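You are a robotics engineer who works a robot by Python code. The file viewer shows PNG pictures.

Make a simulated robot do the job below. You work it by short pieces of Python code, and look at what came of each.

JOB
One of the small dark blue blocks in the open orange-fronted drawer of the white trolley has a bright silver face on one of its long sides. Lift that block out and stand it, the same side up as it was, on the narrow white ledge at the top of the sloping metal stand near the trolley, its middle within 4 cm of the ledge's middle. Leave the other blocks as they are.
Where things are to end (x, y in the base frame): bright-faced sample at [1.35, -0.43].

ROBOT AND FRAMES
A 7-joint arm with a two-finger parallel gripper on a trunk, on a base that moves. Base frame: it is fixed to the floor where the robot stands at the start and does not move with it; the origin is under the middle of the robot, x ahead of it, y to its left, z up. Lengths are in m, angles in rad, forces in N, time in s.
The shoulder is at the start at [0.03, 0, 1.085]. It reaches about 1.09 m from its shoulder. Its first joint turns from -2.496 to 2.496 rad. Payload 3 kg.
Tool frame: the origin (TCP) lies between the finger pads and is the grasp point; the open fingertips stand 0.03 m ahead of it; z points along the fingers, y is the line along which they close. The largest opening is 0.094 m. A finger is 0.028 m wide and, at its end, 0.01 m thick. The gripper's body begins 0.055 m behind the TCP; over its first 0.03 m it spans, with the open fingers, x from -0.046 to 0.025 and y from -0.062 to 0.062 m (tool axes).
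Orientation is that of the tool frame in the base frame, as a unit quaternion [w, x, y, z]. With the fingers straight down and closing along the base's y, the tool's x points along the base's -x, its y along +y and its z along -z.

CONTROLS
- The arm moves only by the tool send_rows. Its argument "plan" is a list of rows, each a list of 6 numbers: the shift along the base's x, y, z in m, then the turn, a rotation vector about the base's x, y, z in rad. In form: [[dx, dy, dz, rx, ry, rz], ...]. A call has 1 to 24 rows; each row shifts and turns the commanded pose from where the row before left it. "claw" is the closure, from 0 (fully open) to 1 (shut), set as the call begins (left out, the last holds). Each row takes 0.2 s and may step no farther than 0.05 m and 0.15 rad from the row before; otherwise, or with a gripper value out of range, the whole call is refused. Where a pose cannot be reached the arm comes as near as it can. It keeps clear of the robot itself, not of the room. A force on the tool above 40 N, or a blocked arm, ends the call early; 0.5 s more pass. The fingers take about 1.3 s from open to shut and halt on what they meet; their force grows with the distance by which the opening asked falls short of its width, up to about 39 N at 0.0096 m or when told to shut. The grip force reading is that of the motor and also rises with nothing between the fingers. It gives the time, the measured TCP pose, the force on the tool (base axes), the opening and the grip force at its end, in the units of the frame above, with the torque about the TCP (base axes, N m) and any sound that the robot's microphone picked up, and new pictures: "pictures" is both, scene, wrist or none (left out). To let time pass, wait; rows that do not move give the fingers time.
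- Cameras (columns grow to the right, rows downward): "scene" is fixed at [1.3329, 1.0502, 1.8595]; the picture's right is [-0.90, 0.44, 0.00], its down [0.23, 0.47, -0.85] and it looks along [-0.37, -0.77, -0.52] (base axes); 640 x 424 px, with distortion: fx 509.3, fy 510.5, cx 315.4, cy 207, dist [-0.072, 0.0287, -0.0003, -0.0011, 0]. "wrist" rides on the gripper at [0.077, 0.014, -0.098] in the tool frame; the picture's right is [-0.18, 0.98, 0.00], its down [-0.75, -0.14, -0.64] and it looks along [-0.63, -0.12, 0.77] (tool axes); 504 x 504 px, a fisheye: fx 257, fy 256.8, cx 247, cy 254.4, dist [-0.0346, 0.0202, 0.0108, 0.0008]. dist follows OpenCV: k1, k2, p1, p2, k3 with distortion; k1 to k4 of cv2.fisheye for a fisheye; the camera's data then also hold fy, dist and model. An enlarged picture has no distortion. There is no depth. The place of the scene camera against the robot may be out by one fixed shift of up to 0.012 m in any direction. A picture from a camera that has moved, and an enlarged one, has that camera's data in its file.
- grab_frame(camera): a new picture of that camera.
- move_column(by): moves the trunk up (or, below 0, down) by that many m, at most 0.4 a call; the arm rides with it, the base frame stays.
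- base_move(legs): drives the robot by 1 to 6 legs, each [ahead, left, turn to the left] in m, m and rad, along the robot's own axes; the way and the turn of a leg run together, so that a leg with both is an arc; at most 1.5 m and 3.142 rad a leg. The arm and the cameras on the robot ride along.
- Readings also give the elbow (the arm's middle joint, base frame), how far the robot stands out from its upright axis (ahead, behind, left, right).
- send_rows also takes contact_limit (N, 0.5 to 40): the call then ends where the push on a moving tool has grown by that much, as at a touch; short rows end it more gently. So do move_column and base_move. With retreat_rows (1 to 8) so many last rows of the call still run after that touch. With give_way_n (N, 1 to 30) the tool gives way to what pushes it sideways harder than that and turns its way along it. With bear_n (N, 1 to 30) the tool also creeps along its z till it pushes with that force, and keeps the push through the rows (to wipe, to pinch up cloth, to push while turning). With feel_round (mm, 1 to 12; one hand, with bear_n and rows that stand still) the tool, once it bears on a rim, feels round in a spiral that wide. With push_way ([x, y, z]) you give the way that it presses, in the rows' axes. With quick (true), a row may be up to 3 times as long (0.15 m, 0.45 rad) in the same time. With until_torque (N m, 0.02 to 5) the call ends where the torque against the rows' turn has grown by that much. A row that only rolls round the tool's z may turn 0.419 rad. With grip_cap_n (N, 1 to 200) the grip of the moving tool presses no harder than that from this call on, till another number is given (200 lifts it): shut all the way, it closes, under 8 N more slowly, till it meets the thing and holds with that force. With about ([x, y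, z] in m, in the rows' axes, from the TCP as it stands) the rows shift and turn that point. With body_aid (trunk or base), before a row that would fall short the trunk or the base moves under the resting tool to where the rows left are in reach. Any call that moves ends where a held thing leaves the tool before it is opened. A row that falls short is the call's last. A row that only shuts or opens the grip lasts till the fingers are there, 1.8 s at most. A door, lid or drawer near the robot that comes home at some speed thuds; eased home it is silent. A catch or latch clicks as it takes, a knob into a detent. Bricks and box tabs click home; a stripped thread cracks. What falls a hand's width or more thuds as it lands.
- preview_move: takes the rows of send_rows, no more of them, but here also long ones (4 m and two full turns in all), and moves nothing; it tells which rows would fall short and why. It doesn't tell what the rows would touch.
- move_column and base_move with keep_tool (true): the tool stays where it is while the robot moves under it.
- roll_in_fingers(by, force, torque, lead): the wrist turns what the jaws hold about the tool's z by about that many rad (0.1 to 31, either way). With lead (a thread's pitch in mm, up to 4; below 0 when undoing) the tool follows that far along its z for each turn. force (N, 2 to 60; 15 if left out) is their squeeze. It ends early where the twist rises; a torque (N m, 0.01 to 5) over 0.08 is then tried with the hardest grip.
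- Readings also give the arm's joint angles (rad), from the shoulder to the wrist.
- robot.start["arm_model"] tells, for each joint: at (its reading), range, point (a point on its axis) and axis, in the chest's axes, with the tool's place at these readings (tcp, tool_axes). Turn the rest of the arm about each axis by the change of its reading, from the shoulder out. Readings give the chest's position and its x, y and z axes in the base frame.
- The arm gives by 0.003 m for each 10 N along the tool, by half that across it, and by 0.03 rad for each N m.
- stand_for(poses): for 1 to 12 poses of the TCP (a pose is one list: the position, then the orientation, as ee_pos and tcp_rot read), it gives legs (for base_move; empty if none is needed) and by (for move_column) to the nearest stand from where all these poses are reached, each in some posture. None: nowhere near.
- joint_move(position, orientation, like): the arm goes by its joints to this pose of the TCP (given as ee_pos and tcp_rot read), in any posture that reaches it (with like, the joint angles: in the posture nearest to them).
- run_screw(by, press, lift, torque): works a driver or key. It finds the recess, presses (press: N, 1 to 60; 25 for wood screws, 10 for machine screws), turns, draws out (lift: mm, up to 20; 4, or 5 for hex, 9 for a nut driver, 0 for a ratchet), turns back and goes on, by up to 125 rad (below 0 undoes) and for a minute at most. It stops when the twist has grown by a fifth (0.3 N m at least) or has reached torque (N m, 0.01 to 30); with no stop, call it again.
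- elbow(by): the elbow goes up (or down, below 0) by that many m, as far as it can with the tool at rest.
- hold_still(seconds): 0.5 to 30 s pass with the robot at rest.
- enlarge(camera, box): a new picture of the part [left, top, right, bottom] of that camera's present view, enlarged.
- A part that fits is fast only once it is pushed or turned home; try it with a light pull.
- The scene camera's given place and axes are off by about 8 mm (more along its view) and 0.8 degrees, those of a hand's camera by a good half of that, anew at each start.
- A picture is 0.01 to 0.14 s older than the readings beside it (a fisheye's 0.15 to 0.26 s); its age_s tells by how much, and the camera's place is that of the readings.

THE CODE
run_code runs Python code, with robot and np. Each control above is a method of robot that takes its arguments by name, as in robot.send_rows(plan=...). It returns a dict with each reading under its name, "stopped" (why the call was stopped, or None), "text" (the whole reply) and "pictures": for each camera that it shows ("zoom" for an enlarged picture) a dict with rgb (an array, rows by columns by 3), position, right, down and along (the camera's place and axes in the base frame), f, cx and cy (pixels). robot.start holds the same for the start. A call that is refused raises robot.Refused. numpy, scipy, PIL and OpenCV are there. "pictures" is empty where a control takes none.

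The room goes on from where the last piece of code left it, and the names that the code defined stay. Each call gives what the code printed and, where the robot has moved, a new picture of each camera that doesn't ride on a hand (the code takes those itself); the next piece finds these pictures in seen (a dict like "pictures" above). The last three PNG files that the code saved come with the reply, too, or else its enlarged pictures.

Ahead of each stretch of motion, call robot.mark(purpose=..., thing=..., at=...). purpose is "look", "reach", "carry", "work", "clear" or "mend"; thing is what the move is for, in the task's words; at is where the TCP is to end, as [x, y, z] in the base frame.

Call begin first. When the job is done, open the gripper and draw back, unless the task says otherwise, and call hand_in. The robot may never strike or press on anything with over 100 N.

Request:
begin()

```text
The code runs in /workdir/runs/start0.
time: 0.0
ee_pos: [0.5111, 0.2251, 1.2043]
tcp_rot: [0.001, 0.003, 1.0, -0.001]
wrist_force: [-0.2, 0.0, -0.1]
moment: [-0.04, 0.01, 0.03]
grip_width: 0.0938
grip_force: 0.0
joint angles: [-0.517, 0.154, 0.051, 0.361, -0.11, 0.405, 0.511]
elbow: [0.3067, 0.1288, 1.5568]
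trunk travel left (down, up): [-0.176, 0.214]
robot x, y, heading: [0.0027, -0.0021, -0.001]
stands out: [0.579, 0.265, 0.29, 0.235]
chest position: [0.0243, 0.0021, 1.1729]
chest axes: [[0.9998, 0.0, -0.0209], [0.0, 1.0, -0.0019], [0.0209, 0.0019, 0.9998]]
at 0 s; pictures: scene
```

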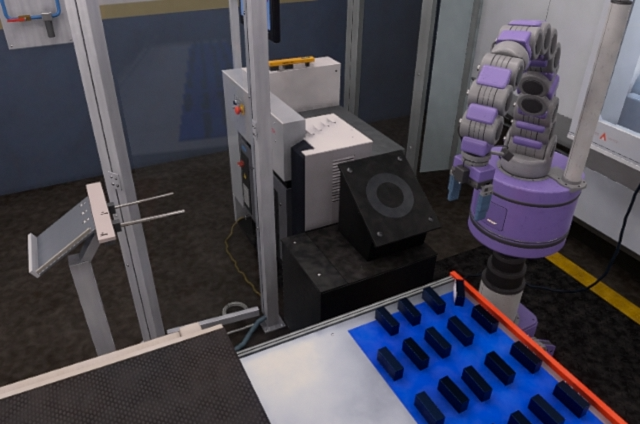

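```python
print(robot.start.keys())
for k,v in robot.start.items():
    if k not in ('pictures',): print(k, v)
from PIL import Image
def save(p,name):
    Image.fromarray(p['rgb']).save(name)
def info(p):
    return {k:v for k,v in p.items() if k!='rgb'}
for k,p in robot.start['pictures'].items(): print(k,info(p))
r=robot.grab_frame(camera='wrist'); w0=r['pictures']['wrist']; print(info(w0)); save(w0,'w0.png')
r=robot.enlarge(camera='scene',box=[340,250,640,424]); z1=r['pictures']['zoom']; print(info(z1)); save(z1,'z1.png')
r=robot.enlarge(camera='scene',box=[10,160,210,300]); z2=r['pictures']['zoom']; print(info(z2)); save(z2,'z2.png')
```

```text
dict_keys(['stopped', 'text', 'time', 'ee_pos', 'tcp_rot', 'wrist_force', 'moment', 'grip_width', 'grip_force', 'joint angles', 'elbow', 'trunk travel left (down, up)', 'robot x, y, heading', 'stands out', 'chest position', 'chest axes', 'pictures', 'arm_model'])
stopped None
text time: 0.0
ee_pos: [0.5111, 0.2251, 1.2043]
tcp_rot: [0.001, 0.003, 1.0, -0.001]
wrist_force: [-0.2, 0.0, -0.1]
moment: [-0.04, 0.01, 0.03]
grip_width: 0.0938
grip_force: 0.0
joint angles: [-0.517, 0.154, 0.051, 0.361, -0.11, 0.405, 0.511]
elbow: [0.3067, 0.1288, 1.5568]
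trunk travel left (down, up): [-0.176, 0.214]
robot x, y, heading: [0.0027, -0.0021, -0.001]
stands out: [0.579, 0.265, 0.29, 0.235]
chest position: [0.0243, 0.0021, 1.1729]
chest axes: [[0.9998, 0.0, -0.0209], [0.0, 1.0, -0.0019], [0.0209, 0.0019, 0.9998]]
time 0.0
ee_pos [0.5111, 0.2251, 1.2043]
tcp_rot [0.001, 0.003, 1.0, -0.001]
wrist_force [-0.2, 0.0, -0.1]
moment [-0.04, 0.01, 0.03]
grip_width 0.0938
grip_force 0.0
joint angles [-0.517, 0.154, 0.051, 0.361, -0.11, 0.405, 0.511]
elbow [0.3067, 0.1288, 1.5568]
trunk travel left (down, up) [-0.176, 0.214]
robot x, y, heading [0.0027, -0.0021, -0.001]
stands out [0.579, 0.265, 0.29, 0.235]
chest position [0.0243, 0.0021, 1.1729]
chest axes [[0.9998, 0.0, -0.0209], [0.0, 1.0, -0.0019], [0.0209, 0.0019, 0.9998]]
arm_model {'at': [-0.51627, 0.15411, 0.05131, 0.36163, -0.10908, 0.40474, 0.51208], 'range': [[-2.46091, 2.46091], [-0.41888, 0.64577], [-0.62832, 0.62832], [-0.29671, 0.64577], [-2.86234, 2.86234], [-0.68068, 0.68068], [-3.00197, 3.00197]], 'point': [[0.0074, -0.002, -0.0878], [0.0299, 0.0129, 0.1301], [0.0819, 0.0397, 0.2532], [0.2737, 0.1246, 0.3909], [0.3305, 0.1557, 0.3695], [0.4524, 0.2205, 0.2435], [0.4549, 0.2205, 0.1836]], 'axis': [[0.0209, 0.0019, -0.9998], [-1.4809, 2.6089, -0.0261], [1.5749, 0.8854, -0.8578], [-1.8131, 3.5497, 0.3351], [0.8331, 0.4552, -0.3143], [-1.4554, 2.6227, -0.0592], [0.0417, 0.0006, -0.9991]], 'slides': [False, False, False, False, False, False, False], 'tcp': [0.4605, 0.2206, 0.0487], 'tool_axes': [[-0.9991, 0.0051, -0.0417], [0.0051, 1.0, 0.0008], [0.0417, 0.0006, -0.9991]]}
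scene {'position': array([1.3329, 1.0502, 1.8595]), 'right': array([-0.9002,  0.4354,  0.    ]), 'down': array([ 0.2277,  0.4709, -0.8523]), 'along': array([-0.3711, -0.7673, -0.5231]), 'f': 509.3, 'cx': 315.4, 'cy': 207.0, 'fy': 510.5, 'dist': array([-0.072 ,  0.0287, -0.0003, -0.0011,  0.    ]), 'model': 'radial', 'age_s': 0.027}
wrist {'position': array([0.4347, 0.2399, 1.3002]), 'right': array([ 0.1882,  0.9821, -0.0042]), 'down': array([ 0.7531, -0.1415,  0.6425]), 'along': array([ 0.6305, -0.1242, -0.7662]), 'f': 257.0, 'cx': 247.0, 'cy': 254.4, 'fy': 256.8, 'dist': array([-0.0346,  0.0202,  0.0108,  0.0008]), 'model': 'fisheye', 'age_s': 0.202}
{'position': array([0.4347, 0.2399, 1.3002]), 'right': array([ 0.1882,  0.9821, -0.0042]), 'down': array([ 0.7531, -0.1415,  0.6425]), 'along': array([ 0.6305, -0.1242, -0.7662]), 'f': 257.0, 'cx': 247.0, 'cy': 254.4, 'fy': 256.8, 'dist': array([-0.0346,  0.0202,  0.0108,  0.0008]), 'model': 'fisheye', 'age_s': 0.202}
{'position': array([1.3329, 1.0502, 1.8595]), 'right': array([-0.9002,  0.4354,  0.    ]), 'down': array([ 0.2277,  0.4709, -0.8523]), 'along': array([-0.3711, -0.7673, -0.5231]), 'f': 1043.6, 'cx': -50.6, 'cy': -42.4, 'age_s': 0.027}
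{'position': array([1.3329, 1.0502, 1.8595]), 'right': array([-0.9002,  0.4354,  0.    ]), 'down': array([ 0.2277,  0.4709, -0.8523]), 'along': array([-0.3711, -0.7673, -0.5231]), 'f': 1505.0, 'cx': 937.7, 'cy': 141.3, 'age_s': 0.027}
at 0 s; pictures: w0.png, z1.png, z2.png
```

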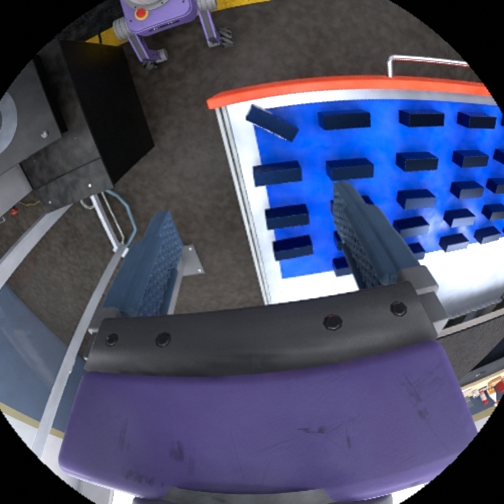

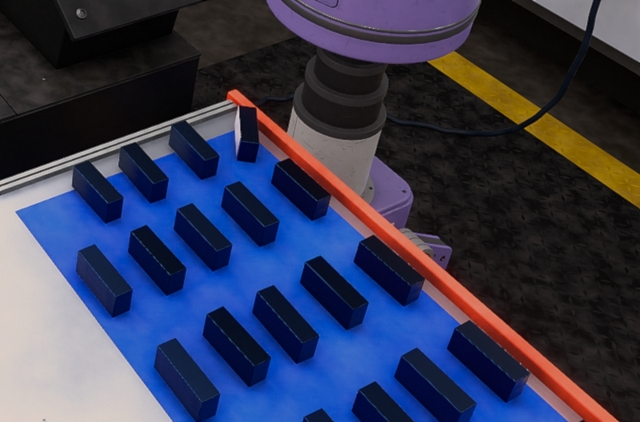

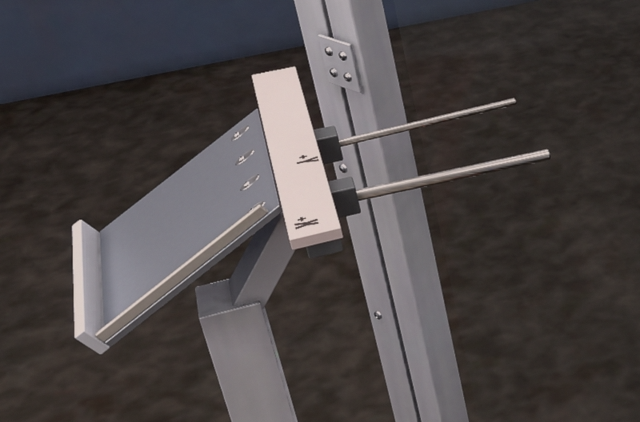

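```python
r=robot.enlarge(camera='scene',box=[420,260,500,320]); z3=r['pictures']['zoom']; print(info(z3),z3['rgb'].shape); save(z3,'z3.png')
r=robot.enlarge(camera='wrist',box=[200,70,330,200]); z4=r['pictures']['zoom']; print(info(z4),z4['rgb'].shape); save(z4,'z4.png')
r=robot.enlarge(camera='scene',box=[0,0,640,424]); z5=r['pictures']['zoom']; print(info(z5),z5['rgb'].shape); 
Image.fromarray(z5['rgb']).resize((1280,848),Image.LANCZOS).save('z5.png')
```

```text
{'position': array([1.3329, 1.0502, 1.8595]), 'right': array([-0.9002,  0.4354,  0.    ]), 'down': array([ 0.2277,  0.4709, -0.8523]), 'along': array([-0.3711, -0.7673, -0.5231]), 'f': 3517.3, 'cx': -689.2, 'cy': -366.7, 'age_s': 0.027} (422, 640, 3)
{'position': array([0.4347, 0.2399, 1.3002]), 'right': array([ 0.1882,  0.9821, -0.0042]), 'down': array([ 0.7531, -0.1415,  0.6425]), 'along': array([ 0.6305, -0.1242, -0.7662]), 'f': 704.2, 'cx': 185.2, 'cy': 655.9, 'age_s': 0.202} (504, 504, 3)
{'position': array([1.3329, 1.0502, 1.8595]), 'right': array([-0.9002,  0.4354,  0.    ]), 'down': array([ 0.2277,  0.4709, -0.8523]), 'along': array([-0.3711, -0.7673, -0.5231]), 'f': 490.6, 'cx': 314.3, 'cy': 205.9, 'age_s': 0.027} (422, 640, 3)
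at 0 s; pictures: z3.png, z4.png, z5.png
```

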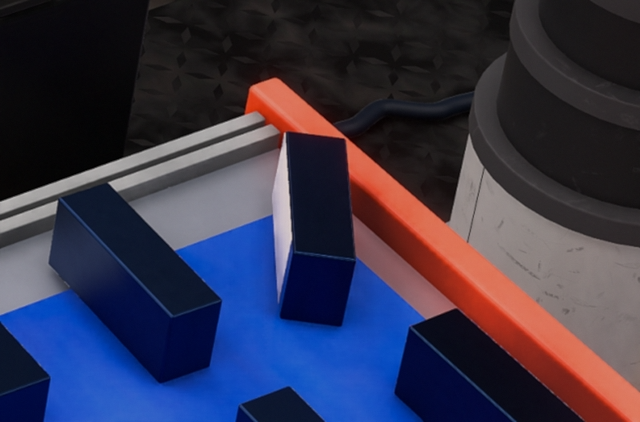

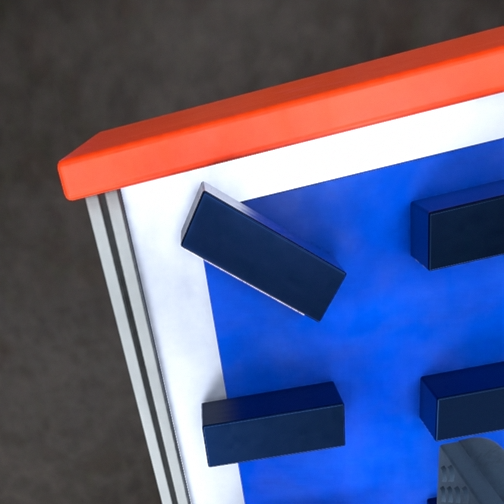

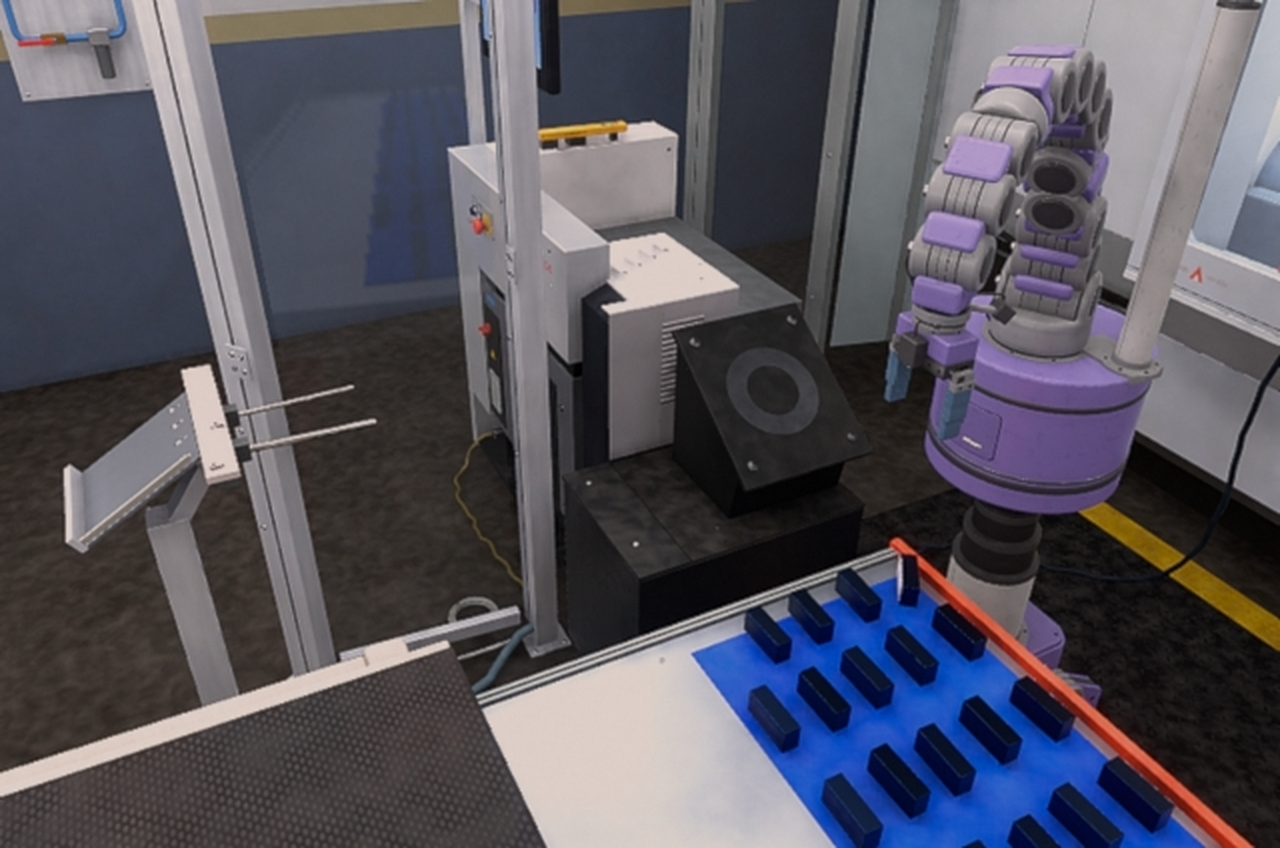

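```python
import cv2
np.set_printoptions(precision=4,suppress=True)
def ray(p,u,v):
    m=p.get('model')
    K=np.array([[p['f'],0,p['cx']],[0,p.get('fy',p['f']),p['cy']],[0,0,1.]])
    pt=np.array([[[u,v]]],float)
    if m=='fisheye': x,y=cv2.fisheye.undistortPoints(pt,K,np.array(p['dist']))[0,0]
    elif m=='radial': x,y=cv2.undistortPoints(pt,K,np.array(p['dist']))[0,0]
    else: x,y=(u-p['cx'])/p['f'],(v-p['cy'])/p.get('fy',p['f'])
    d=np.array(p['right'])*x+np.array(p['down'])*y+np.array(p['along'])
    return np.array(p['position']),d/np.linalg.norm(d)
def proj(p,X):
    X=np.atleast_2d(X)-p['position']
    c=np.stack([X@p['right'],X@p['down'],X@p['along']],1)
    K=np.array([[p['f'],0,p['cx']],[0,p.get('fy',p['f']),p['cy']],[0,0,1.]])
    m=p.get('model')
    if m=='fisheye': return cv2.fisheye.projectPoints(c[None],np.zeros(3),np.zeros(3),K,np.array(p['dist']))[0][0]
    d=np.array(p['dist']) if m=='radial' else np.zeros(5)
    return cv2.projectPoints(c,np.zeros(3),np.zeros(3),K,d)[0][:,0]
def tri(*rs):
    A=np.zeros((3,3));b=np.zeros(3)
    for o,d in rs:
        M=np.eye(3)-np.outer(d,d);A+=M;b+=M@o
    X=np.linalg.solve(A,b)
    return X,[round(float(np.linalg.norm(np.cross(X-o,d))),4) for o,d in rs]
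def atz(r,z):
    o,d=r; return o+d*(z-o[2])/d[2]
S=[(287,132),(345,139),(355,260),(293,252)];W=[(181,243),(204,190),(347,273),(320,321)]
P=[]
for s,w in zip(S,W):
    X,e=tri(ray(z3,*s),ray(z4,*w));print(X,e);P.append(X)
P=np.array(P);print(P.mean(0),[np.linalg.norm(P[i]-P[(i+1)%4]) for i in range(4)])
print('orange corner',tri(ray(z3,250,85),ray(z4,66,199)),tri(ray(z3,277,78),ray(z4,58,162)))
# block bottom
for z in np.arange(0.84,0.93,0.01): print(z,atz(ray(z3,341,326),z),atz(ray(z3,280,318),z))
print('ledge')
for z in np.arange(0.8,1.25,0.05):
    Q=np.array([atz(ray(z2,*q),z) for q in [(252,74),(295,67),(342,229),(290,240)]]); print(round(z,2),Q.mean(0),Q.round(3).tolist())
print('floor')
for n,q in dict(post=(545,650),plate1=(527,657),plate2=(570,647),post2=(818,350)).items(): print(n,atz(ray(z5,q[0]/2,q[1]/2),0))
print('wrist floor',atz(ray(w0,204,272),0),atz(ray(w0,192,245),0),atz(ray(w0,153,146),0),atz(ray(w0,122,48),0),atz(ray(w0,150,62),0.0),atz(ray(w0,222,42),0.0))
```

```text
[0.4939 0.2247 0.942 ] [0.0005, 0.0005]
[0.4761 0.2384 0.9423] [0.0002, 0.0002]
[0.5198 0.2969 0.9417] [0.0003, 0.0003]
[0.5382 0.2832 0.9417] [0.0007, 0.0007]
[0.507  0.2608 0.9419] [np.float64(0.022474326425102904), np.float64(0.07303658372399972), np.float64(0.02300589905392115), np.float64(0.07337321561244924)]
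orange corner (array([0.4702, 0.176 , 0.9225]), [0.0006, 0.0006]) (array([0.4563, 0.1765, 0.9218]), [0.0006, 0.0006])
0.84 [0.4625 0.2431 0.84  ] [0.4824 0.228  0.84  ]
0.85 [0.471 0.251 0.85 ] [0.4907 0.2361 0.85  ]
0.86 [0.4795 0.2589 0.86  ] [0.499  0.2442 0.86  ]
0.87 [0.4881 0.2668 0.87  ] [0.5074 0.2522 0.87  ]
0.88 [0.4966 0.2747 0.88  ] [0.5157 0.2603 0.88  ]
0.89 [0.5052 0.2826 0.89  ] [0.5241 0.2683 0.89  ]
0.9 [0.5137 0.2906 0.9   ] [0.5324 0.2764 0.9   ]
0.91 [0.5222 0.2985 0.91  ] [0.5408 0.2845 0.91  ]
0.92 [0.5308 0.3064 0.92  ] [0.5491 0.2925 0.92  ]
0.93 [0.5393 0.3143 0.93  ] [0.5574 0.3006 0.93  ]
ledge
0.8 [ 1.3634 -0.8709  0.8   ] [[1.396, -1.105, 0.8], [1.337, -1.101, 0.8], [1.33, -0.637, 0.8], [1.39, -0.64, 0.8]]
0.85 [ 1.362  -0.7802  0.85  ] [[1.393, -1.004, 0.85], [1.337, -0.999, 0.85], [1.33, -0.558, 0.85], [1.387, -0.56, 0.85]]
0.9 [ 1.3605 -0.6895  0.9   ] [[1.39, -0.902, 0.9], [1.337, -0.898, 0.9], [1.33, -0.478, 0.9], [1.385, -0.481, 0.9]]
0.95 [ 1.3591 -0.5989  0.95  ] [[1.387, -0.8, 0.95], [1.337, -0.796, 0.95], [1.33, -0.398, 0.95], [1.382, -0.401, 0.95]]
1.0 [ 1.3576 -0.5082  1.    ] [[1.384, -0.698, 1.0], [1.337, -0.695, 1.0], [1.331, -0.319, 1.0], [1.379, -0.321, 1.0]]
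1.05 [ 1.3562 -0.4176  1.05  ] [[1.381, -0.597, 1.05], [1.336, -0.593, 1.05], [1.331, -0.239, 1.05], [1.377, -0.241, 1.05]]
1.1 [ 1.3548 -0.3269  1.1   ] [[1.378, -0.495, 1.1], [1.336, -0.492, 1.1], [1.331, -0.159, 1.1], [1.374, -0.162, 1.1]]
1.15 [ 1.3533 -0.2362  1.15  ] [[1.375, -0.393, 1.15], [1.336, -0.39, 1.15], [1.331, -0.08, 1.15], [1.371, -0.082, 1.15]]
1.2 [ 1.3519 -0.1456  1.2   ] [[1.372, -0.292, 1.2], [1.336, -0.289, 1.2], [1.331, -0.0, 1.2], [1.368, -0.002, 1.2]]
floor
post [ 0.7238 -0.7076  0.    ]
plate1 [ 0.7746 -0.7048  0.    ]
plate2 [ 0.6612 -0.6892  0.    ]
post2 [-0.8823 -1.7739  0.    ]
wrist floor [ 1.6086 -0.3018  0.    ] [ 1.3597 -0.3084  0.    ] [ 0.6691 -0.322  -0.    ] [ 0.096  -0.3237  0.    ] [ 0.2257 -0.2029  0.    ] [0.2317 0.1562 0.    ]
at 0 s; pictures: none, as the robot has not moved
```

```python
r=robot.enlarge(camera='wrist',box=[0,150,230,380]); z6=r['pictures']['zoom']; print(info(z6),z6['rgb'].shape)
Image.fromarray(z6['rgb']).resize((1008,1008),Image.LANCZOS).save('z6.png')
r=robot.enlarge(camera='wrist',box=[40,0,260,220]); z7=r['pictures']['zoom']; print(info(z7),z7['rgb'].shape)
Image.fromarray(z7['rgb']).resize((1008,1008),Image.LANCZOS).save('z7.png')
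Image.fromarray(w0['rgb']).resize((1512,1512),Image.LANCZOS).save('w0b.png')
```

```text
{'position': array([0.4347, 0.2399, 1.3002]), 'right': array([ 0.1882,  0.9821, -0.0042]), 'down': array([ 0.7531, -0.1415,  0.6425]), 'along': array([ 0.6305, -0.1242, -0.7662]), 'f': 320.1, 'cx': 525.0, 'cy': 224.9, 'age_s': 0.202} (504, 504, 3)
{'position': array([0.4347, 0.2399, 1.3002]), 'right': array([ 0.1882,  0.9821, -0.0042]), 'down': array([ 0.7531, -0.1415,  0.6425]), 'along': array([ 0.6305, -0.1242, -0.7662]), 'f': 226.7, 'cx': 486.0, 'cy': 486.0, 'age_s': 0.202} (504, 504, 3)
at 0 s; pictures: z6.png, z7.png, w0b.png
```

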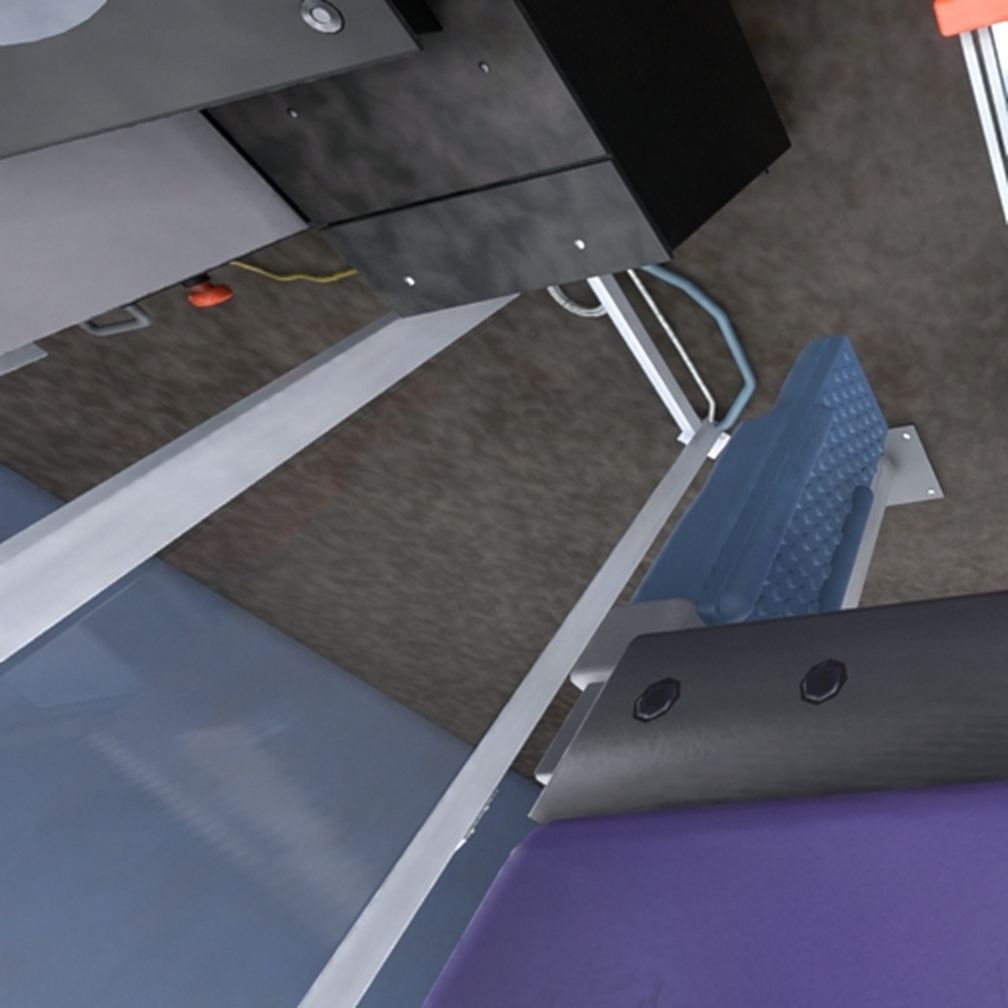

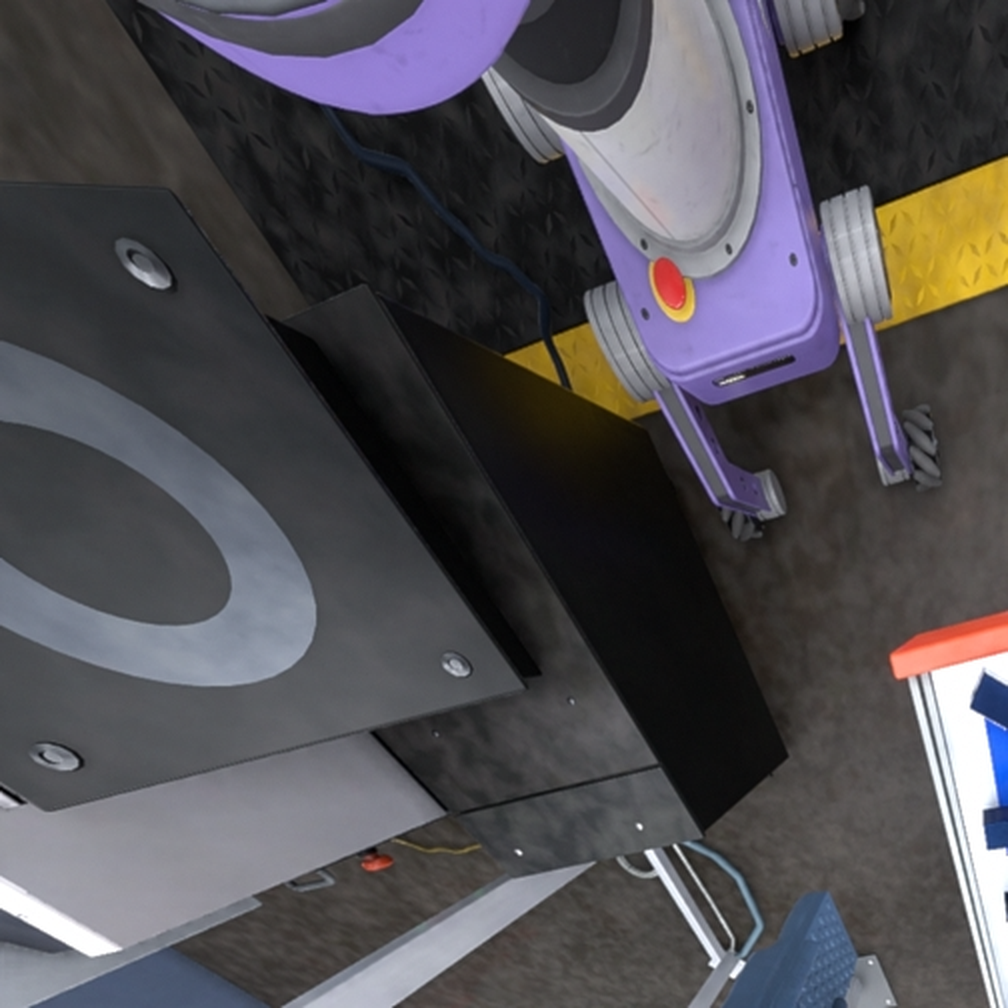

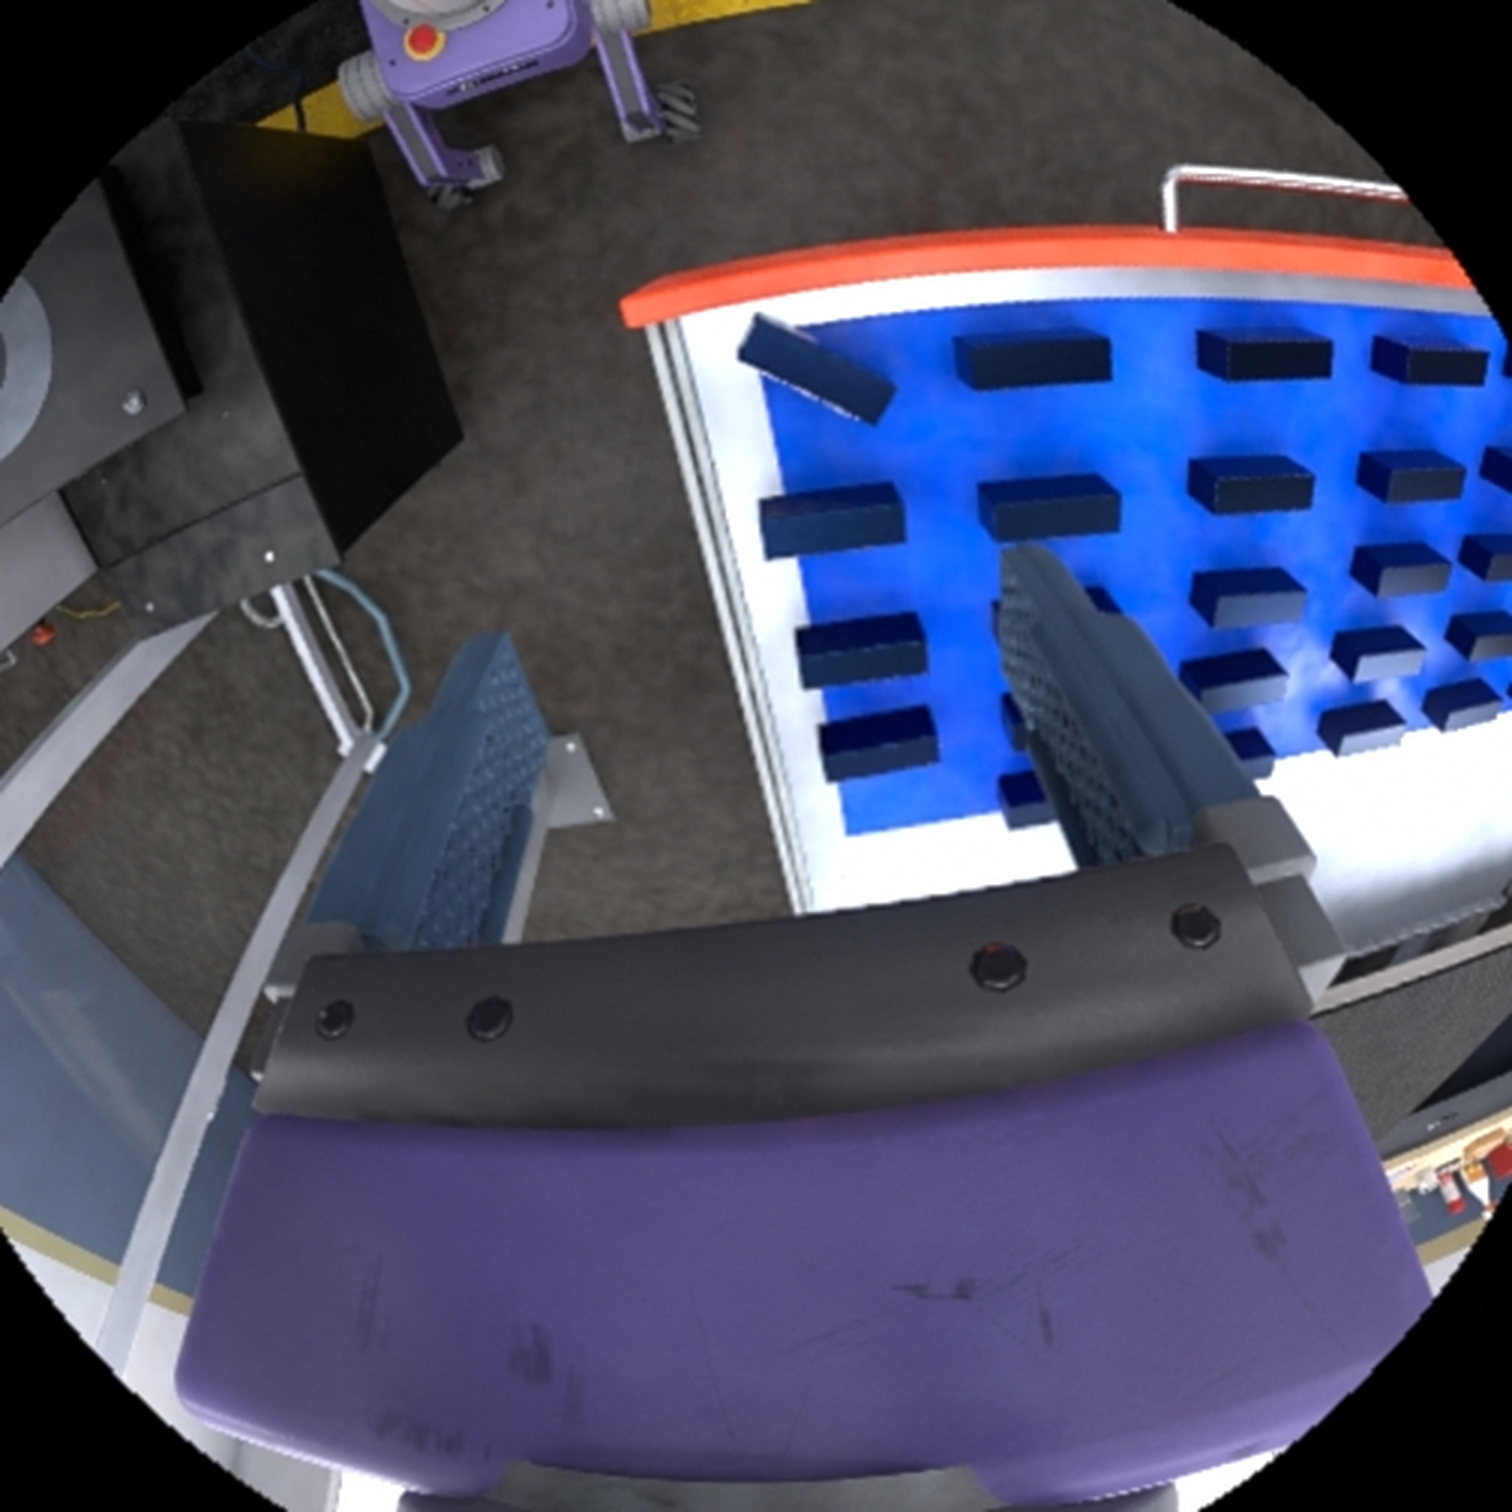

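```python
h=lambda p,u,v: ray(p,(u+.5)/2-.5,(v+.5)/2-.5)
h5=lambda u,v: ray(z5,(u+.5)/2-.5,(v+.5)*422/848-.5)
print('ped top +x+y',tri(h5(640,578),h(z6,668,262)))
print('ped top -x+y',tri(h5(863,502),h(z7,365,285)))
print('ped top +x-y',tri(h5(565,475),h(z6,405,318)))
print('plate',tri(h5(742,490),h(z7,525,688)),tri(h5(870,453),h(z7,168,188)),tri(h5(675,330),h(z7,45,810)))
print('ped floor',atz(h(z7,788,755),0),atz(h(z7,648,430),0))
print('post2 floor',atz(h(z6,705,440),0), 'hinge',tri(ray(z2,340,62),h(z6,482,818)))
print('wheels',[atz(h(z7,*q),0.04) for q in [(940,470),(722,520),(745,540),(925,490)]],[atz(h(z7,*q),0.12) for q in [(890,300),(590,310)]])
# trunk radius
for q in [(925,440),(1135,440),(1150,385),(1162,372)]:
    o,d=h5(*q); n=np.array([d[1],-d[0]]);n/=np.linalg.norm(n); t=-(o[:2]@d[:2])/(d[:2]@d[:2]); print(q,n,n@o[:2],o+t*d)
# drawer side
print('drawer side',[atz(h5(*q),0.915) for q in [(890,550),(480,697)]], [atz(ray(w0,u/3,v/3),0.915) for u,v in [(645,325),(793,912)]])
for z in (0.95,1.0,1.05,1.1): print('trolley top',[atz(h5(*q),z) for q in [(449,643),(0,773),(540,847)]])
print('handle',atz(ray(w0,1170/3,172/3),0.88))
from scipy.spatial.transform import Rotation as R
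def quat(Rm):
    q=R.from_matrix(Rm).as_quat(); return [q[3],q[0],q[1],q[2]]
def rotm(q): return R.from_quat([q[1],q[2],q[3],q[0]]).as_matrix()
R0=np.diag([-1.,1,-1])
def Rz(a): return R.from_rotvec([0,0,a]).as_matrix()
def Ry(a): return R.from_rotvec([0,a,0]).as_matrix()
def Rx(a): return R.from_rotvec([a,0,0]).as_matrix()
L=(P[3]+P[2]-P[0]-P[1]); angL=np.arctan2(L[1],L[0]); print('long axis',np.degrees(angL))
for yaw in (90,-90,0):
    for tilt in (0,):
        print(yaw,robot.stand_for(poses=[[1.355,-0.42,1.085]+quat(Rz(np.radians(yaw))@R0),[1.355,-0.42,1.15]+quat(Rz(np.radians(yaw))@R0)]))
```

```text
ped top +x+y (array([ 0.6645, -0.2791,  0.5653]), [0.0022, 0.0022])
ped top -x+y (array([ 0.116 , -0.2803,  0.5716]), [0.0054, 0.0054])
ped top +x-y (array([ 0.6685, -0.652 ,  0.5733]), [0.0066, 0.0066])
plate (array([ 0.4218, -0.2992,  0.6849]), [0.0067, 0.0067]) (array([ 0.1066, -0.2947,  0.689 ]), [0.0039, 0.0039]) (array([ 0.4239, -0.6029,  0.9071]), [0.0061, 0.0061])
ped floor [ 0.6682 -0.3128  0.    ] [ 0.0907 -0.3184 -0.    ]
post2 floor [ 1.3026 -0.8549  0.    ] hinge (array([ 1.2855, -0.7899,  0.9356]), [0.0109, 0.0109])
wheels [array([0.2491, 0.2077, 0.04  ]), array([ 0.2328, -0.2315,  0.04  ]), array([ 0.2678, -0.2012,  0.04  ]), array([0.2689, 0.1734, 0.04  ])] [array([0.077, 0.176, 0.12 ]), array([-0.0014, -0.2775,  0.12  ])]
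(925, 440) [-0.6998  0.7143] -0.18260566205661755 [ 0.1278 -0.1304  0.8272]
(1135, 440) [-0.5389  0.8424] 0.16638418302520125 [-0.0897  0.1402  0.924 ]
(1150, 385) [-0.5408  0.8412] 0.16262936254961666 [-0.0879  0.1368  1.033 ]
(1162, 372) [-0.5352  0.8447] 0.17383534566248757 [-0.093   0.1468  1.0618]
drawer side [array([0.4789, 0.185 , 0.915 ]), array([1.1249, 0.1908, 0.915 ])] [array([0.4717, 0.1839, 0.915 ]), array([0.9105, 0.189 , 0.915 ])]
trolley top [array([1.1398, 0.1191, 0.95  ]), array([1.6483, 0.095 , 0.95  ]), array([1.1409, 0.4419, 0.95  ])]
trolley top [array([1.1504, 0.1703, 1.    ]), array([1.6309, 0.1475, 1.    ]), array([1.1515, 0.4753, 1.    ])]
trolley top [array([1.161 , 0.2215, 1.05  ]), array([1.6136, 0.2   , 1.05  ]), array([1.162 , 0.5087, 1.05  ])]
trolley top [array([1.1717, 0.2727, 1.1   ]), array([1.5963, 0.2525, 1.1   ]), array([1.1726, 0.5422, 1.1   ])]
handle [0.4143 0.4775 0.88  ]
long axis 53.02991857268509
90 {'stopped': None, 'text': 'legs: [[0.75, 0.0, 0.0]]\nby: 0.2', 'legs': [[0.75, 0.0, 0.0]], 'by': 0.2, 'pictures': {}}
-90 {'stopped': None, 'text': 'legs: [[0.75, 0.0, 0.0]]\nby: 0.2', 'legs': [[0.75, 0.0, 0.0]], 'by': 0.2, 'pictures': {}}
0 {'stopped': None, 'text': 'legs: [[0.75, 0.0, 0.0]]\nby: 0.2', 'legs': [[0.75, 0.0, 0.0]], 'by': 0.2, 'pictures': {}}
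at 0 s; pictures: scene
```

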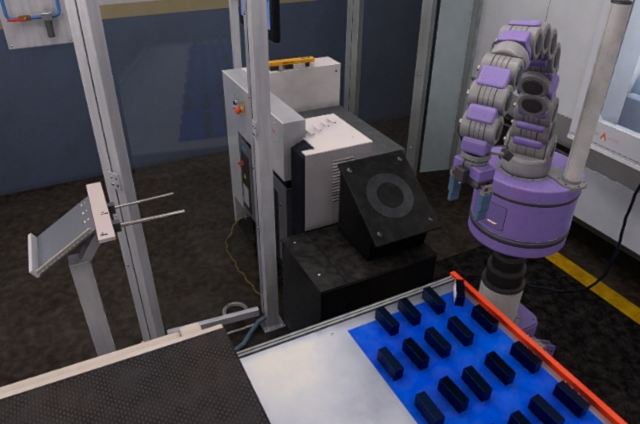

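```python
o,d=h5(1030,512)
for z in (0.82,0.85,0.88,0.9): print('drum low',atz((o,d),z))
# orange front inner top edge, neighbours (wrist zoom z4)
print('front inner',[atz(ray(z4,*q),0.922) for q in [(66,199),(240,157),(503,92)]])
print('nbr y+',[atz(ray(z4,*q),0.942) for q in [(428,213),(429,270)]])
print('nbr x+',[atz(ray(z4,*q),0.942) for q in [(204,426),(344,403),(345,444),(209,466)]])
print('bottom corners',tri(ray(z3,160,382),ray(z4,335,381)), atz(ray(z4,204,182),0.907))
C=P.mean(0); yaw=angL
Rg=Rz(yaw)@R0
def rows_to(p0,R0_,p1,R1,n):
    dv=(np.array(p1)-p0)/n; rv=R.from_matrix(R1@R0_.T).as_rotvec()/n
    return [list(map(float,np.r_[dv,rv])) for _ in range(n)]
p0=np.array(robot.start['ee_pos']);Rs=rotm(robot.start['tcp_rot'])
pl=rows_to(p0,Rs,[C[0],C[1],1.02],Rg,8)+rows_to(np.array([C[0],C[1],1.02]),Rg,[C[0],C[1],0.945],Rg,3)
print(robot.preview_move(plan=pl)['text'])
print(robot.stand_for(poses=[[C[0],C[1],0.945]+quat(Rg)])['text'])
```

```text
drum low [0.1074 0.1217 0.82  ]
drum low [0.1428 0.1485 0.85  ]
drum low [0.1781 0.1753 0.88  ]
drum low [0.2017 0.1932 0.9   ]
front inner [array([0.4699, 0.1764, 0.922 ]), array([0.4692, 0.2561, 0.922 ]), array([0.4678, 0.3674, 0.922 ])]
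nbr y+ [array([0.5025, 0.3327, 0.942 ]), array([0.5252, 0.3337, 0.942 ])]
nbr x+ [array([0.5777, 0.2209, 0.942 ]), array([0.5792, 0.2931, 0.942 ]), array([0.6013, 0.2926, 0.942 ]), array([0.6001, 0.2198, 0.942 ])]
bottom corners (array([0.59  , 0.2891, 0.8961]), [0.0085, 0.0085]) [0.4769 0.239  0.907 ]
every row is in reach
legs: []
by: 0.0
at 0 s; pictures: scene
```

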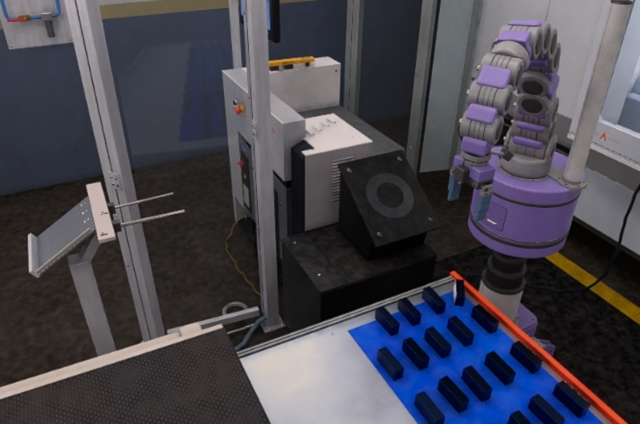

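```python
robot.mark(purpose='reach',thing='bright-faced block',at=[float(C[0]),float(C[1]),0.946])
r=robot.send_rows(plan=rows_to(p0,Rs,[C[0],C[1],1.015],Rg,8),claw=0.55)
print(r['text']); last=r
w1=robot.grab_frame(camera='wrist')['pictures']['wrist']; print(info(w1))
Image.fromarray(w1['rgb']).resize((1008,1008),Image.LANCZOS).save('w1.png')
uv=proj(w1,P);print(uv)
c=uv.mean(0)
z8=robot.enlarge(camera='wrist',box=[int(c[0]-85),int(c[1]-85),int(c[0]+85),int(c[1]+85)])['pictures']['zoom'];print(info(z8))
Image.fromarray(z8['rgb']).resize((1008,1008),Image.LANCZOS).save('z8.png'); print(proj(z8,P)*2+.5)
```

```text
time: 2.9
ee_pos: [0.5057, 0.2581, 1.0142]
tcp_rot: [0.002, -0.445, 0.895, -0.002]
wrist_force: [0.6, 0.9, -0.2]
moment: [-0.04, -0.03, 0.01]
grip_width: 0.0421
grip_force: 0.0
joint angles: [-0.62, 0.251, 0.12, 0.414, -0.284, 0.237, -0.253]
elbow: [0.3696, 0.1763, 1.4387]
joints allow a turn about the tool's z of: [3.665, -2.793]
trunk travel left (down, up): [-0.176, 0.214]
robot x, y, heading: [0.0027, -0.0021, -0.001]
stands out: [0.571, 0.265, 0.325, 0.235]
chest position: [0.0246, 0.0025, 1.1729]
chest axes: [[0.9998, 0.0, -0.0212], [0.0, 1.0, -0.0023], [0.0212, 0.0023, 0.9998]]
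{'position': array([0.4478, 0.2069, 1.1124]), 'right': array([-0.6712,  0.7413, -0.0031]), 'down': array([0.5661, 0.5153, 0.6435]), 'along': array([ 0.4786,  0.4301, -0.7654]), 'f': 257.0, 'cx': 247.0, 'cy': 254.4, 'fy': 256.8, 'dist': array([-0.0346,  0.0202,  0.0108,  0.0008]), 'model': 'fisheye', 'age_s': 0.206}
[[221.3928 143.7857]
 [254.4037 137.9837]
 [270.6998 225.9856]
 [242.507  230.4559]]
{'position': array([0.4478, 0.2069, 1.1124]), 'right': array([-0.6712,  0.7413, -0.0031]), 'down': array([0.5661, 0.5153, 0.6435]), 'along': array([ 0.4786,  0.4301, -0.7654]), 'f': 627.5, 'cx': 251.8, 'cy': 463.8, 'age_s': 0.206}
[[369.2937 345.3294]
 [543.2469 312.0734]
 [620.7237 788.1677]
 [482.0867 810.6946]]
at 3 s; pictures: scene, w1.png, z8.png
```

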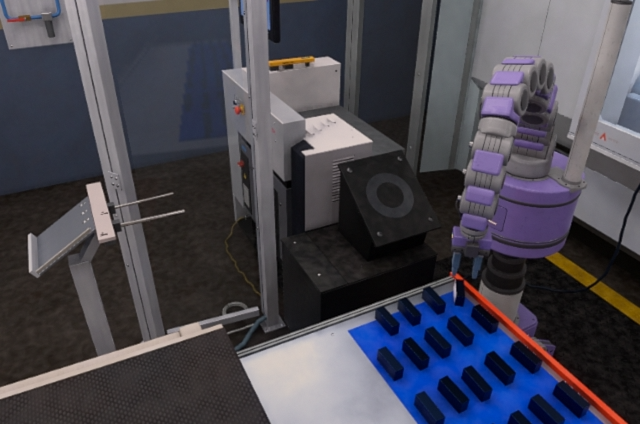

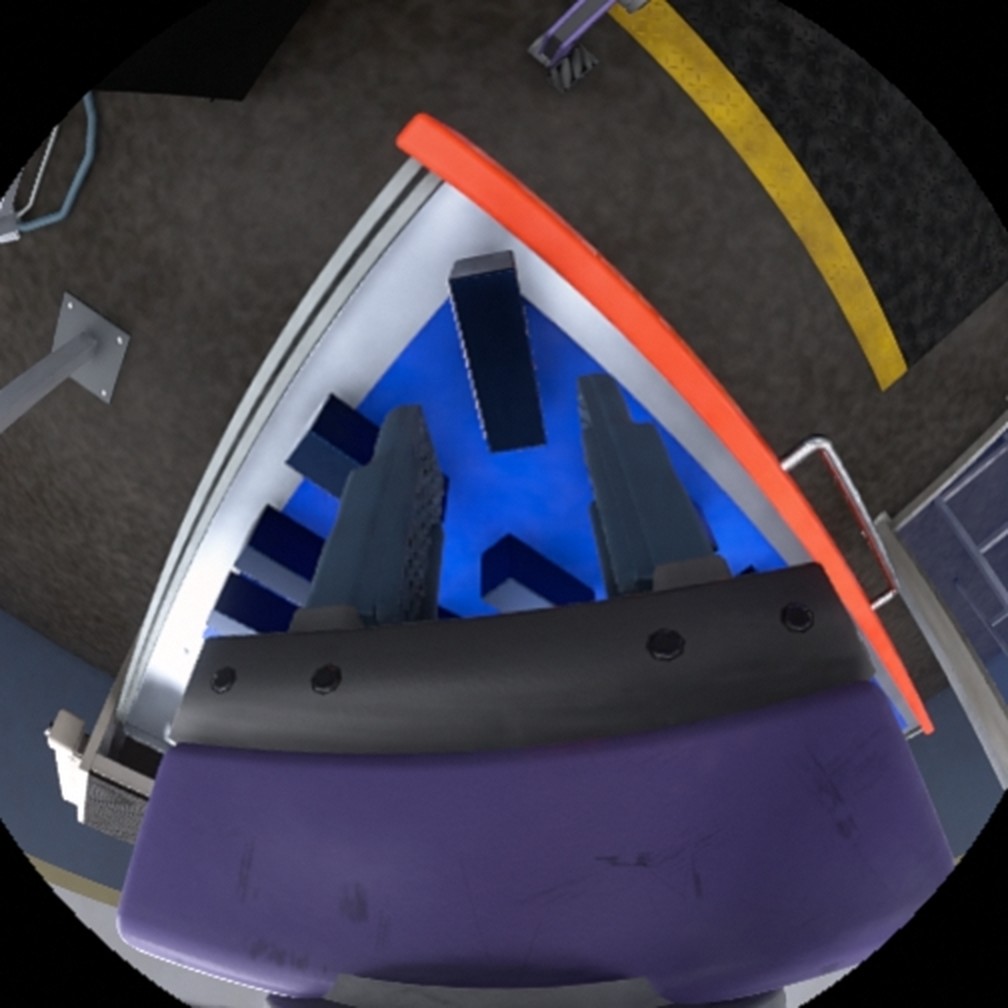

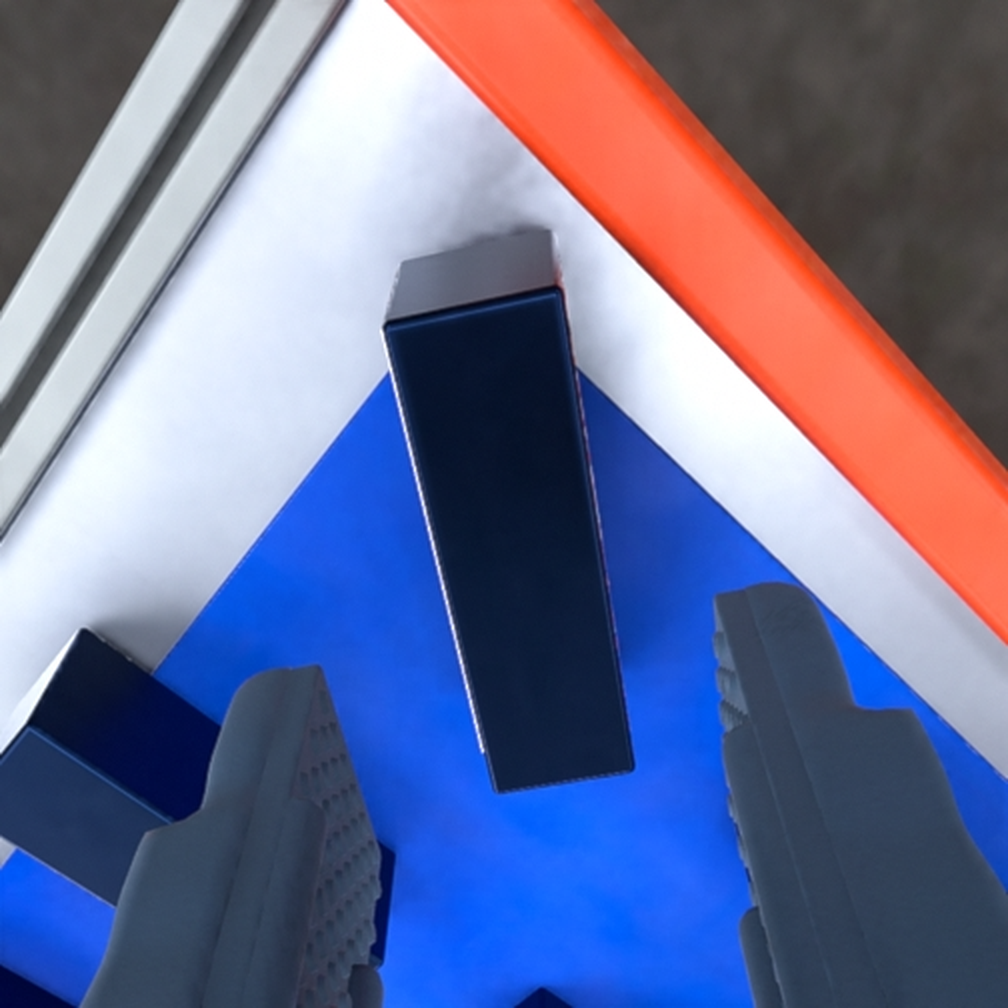

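```python
W2=[(385,323),(560,285),(635,771),(495,794)]
P2=[]
for s,w,w2 in zip(S,W,W2):
    print(tri(ray(z4,*w),h(z8,*w2)),tri(ray(z3,*s),h(z8,*w2)),atz(h(z8,*w2),0.942))
    P2.append(atz(h(z8,*w2),0.942))
P2=np.array(P2);print(P2.mean(0),[np.linalg.norm(P2[i]-P2[(i+1)%4]) for i in range(4)])
L=(P2[3]+P2[2]-P2[0]-P2[1]); print(np.degrees(np.arctan2(L[1],L[0])))
p=np.array(last['ee_pos']);Rc=rotm(last['tcp_rot'])
for q in [(320,667),(714,596)]:
    o,d=h(z8,*q); ot=Rc.T@(o-p); dt=Rc.T@d; print('tip in tool',atz((ot,dt),0.03))
for z in (0.9,0.905,0.91): print(atz(h(z8,400,263),z),atz(h(z8,551,229),z))
print('front',atz(h(z8,385,0),0.922),atz(h(z8,1007,648),0.922))
print('stand plate',[atz(h(w1,*q),0.005) for q in [(66,292),(130,337),(108,403)]])
print(Rc.T@(P2.mean(0)-p))
```

```text
(array([0.4945, 0.2252, 0.9298]), [0.0012, 0.0012]) (array([0.4918, 0.2237, 0.9402]), [0.0013, 0.0013]) [0.4905 0.2245 0.942 ]
(array([0.4751, 0.2388, 0.9355]), [0.0017, 0.0017]) (array([0.4735, 0.2373, 0.9404]), [0.0012, 0.0012]) [0.4725 0.2379 0.942 ]
(array([0.5195, 0.2986, 0.9363]), [0.0014, 0.0014]) (array([0.5175, 0.2962, 0.94  ]), [0.0013, 0.0013]) [0.5158 0.2961 0.942 ]
(array([0.5389, 0.2851, 0.9347]), [0.0011, 0.0011]) (array([0.5362, 0.2823, 0.94  ]), [0.0014, 0.0014]) [0.5342 0.2824 0.942 ]
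[0.5032 0.2602 0.942 ] [np.float64(0.022403488833199977), np.float64(0.07256592718868071), np.float64(0.022923660919739314), np.float64(0.0725404130574723)]
53.13562967811257
tip in tool [ 0.012  -0.0184  0.03  ]
tip in tool [0.0122 0.0263 0.03  ]
[0.4928 0.2252 0.9   ] [0.4739 0.2392 0.9   ]
[0.4917 0.2248 0.905 ] [0.4733 0.2384 0.905 ]
[0.4907 0.2244 0.91  ] [0.4727 0.2376 0.91  ]
front [0.4668 0.2036 0.922 ] [0.4652 0.3349 0.922 ]
stand plate [array([ 1.3523, -0.5536,  0.005 ]), array([ 1.35  , -0.2972,  0.005 ]), array([ 1.6079, -0.299 ,  0.005 ])]
[-0.0001  0.0036  0.0722]
at 3 s; pictures: none, as the robot has not moved
```

```python
dz=0.946-p[2]
fr=[0.35,0.3,0.2,0.15]
r=robot.send_rows(plan=[[0.0012*f,0.0008*f,dz*f,0,0,0] for f in fr]); print(r['text'])
if r['stopped'] is None and np.linalg.norm(r['wrist_force'])<4:
    r=robot.send_rows(plan=[[0]*6],claw=1.0); print(r['text'])
last=r; grasp=r
w2=robot.grab_frame(camera='wrist')['pictures']['wrist']
Image.fromarray(w2['rgb']).resize((1008,1008),Image.LANCZOS).save('w2.png')
z9=robot.enlarge(camera='scene',box=[410,240,530,320])['pictures']['zoom'];save(z9,'z9.png')
```

```text
time: 4.1
ee_pos: [0.5058, 0.2601, 0.9454]
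tcp_rot: [-0.001, -0.444, 0.896, -0.002]
wrist_force: [-0.4, 0.5, -1.4]
moment: [-0.03, -0.01, 0.0]
grip_width: 0.0421
grip_force: 0.1
joint angles: [-0.614, 0.3, 0.113, 0.414, -0.283, 0.192, -0.248]
elbow: [0.3925, 0.1918, 1.3847]
joints allow a turn about the tool's z of: [3.491, -2.793]
trunk travel left (down, up): [-0.176, 0.214]
robot x, y, heading: [0.0027, -0.0021, -0.001]
stands out: [0.571, 0.265, 0.325, 0.235]
chest position: [0.0256, 0.004, 1.1725]
chest axes: [[0.9998, -0.0001, -0.0213], [0.0, 1.0, -0.0024], [0.0213, 0.0024, 0.9998]]
time: 4.8
ee_pos: [0.5058, 0.2601, 0.9458]
tcp_rot: [0.001, -0.447, 0.894, -0.002]
wrist_force: [-0.3, 0.5, 0.0]
mean force: [-0.04, 0.07, 0.06]
moment: [-0.06, 0.04, -0.01]
grip_width: 0.0236
grip_force: 39.1
joint angles: [-0.613, 0.298, 0.113, 0.415, -0.284, 0.19, -0.253]
elbow: [0.3904, 0.1914, 1.3849]
joints allow a turn about the tool's z of: [3.491, -2.793]
trunk travel left (down, up): [-0.176, 0.214]
robot x, y, heading: [0.0027, -0.0021, -0.001]
stands out: [0.571, 0.265, 0.325, 0.235]
chest position: [0.0256, 0.0041, 1.1725]
chest axes: [[0.9998, 0.0, -0.0213], [0.0, 1.0, -0.0025], [0.0213, 0.0025, 0.9998]]
at 5 s; pictures: scene, w2.png, z9.png
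```

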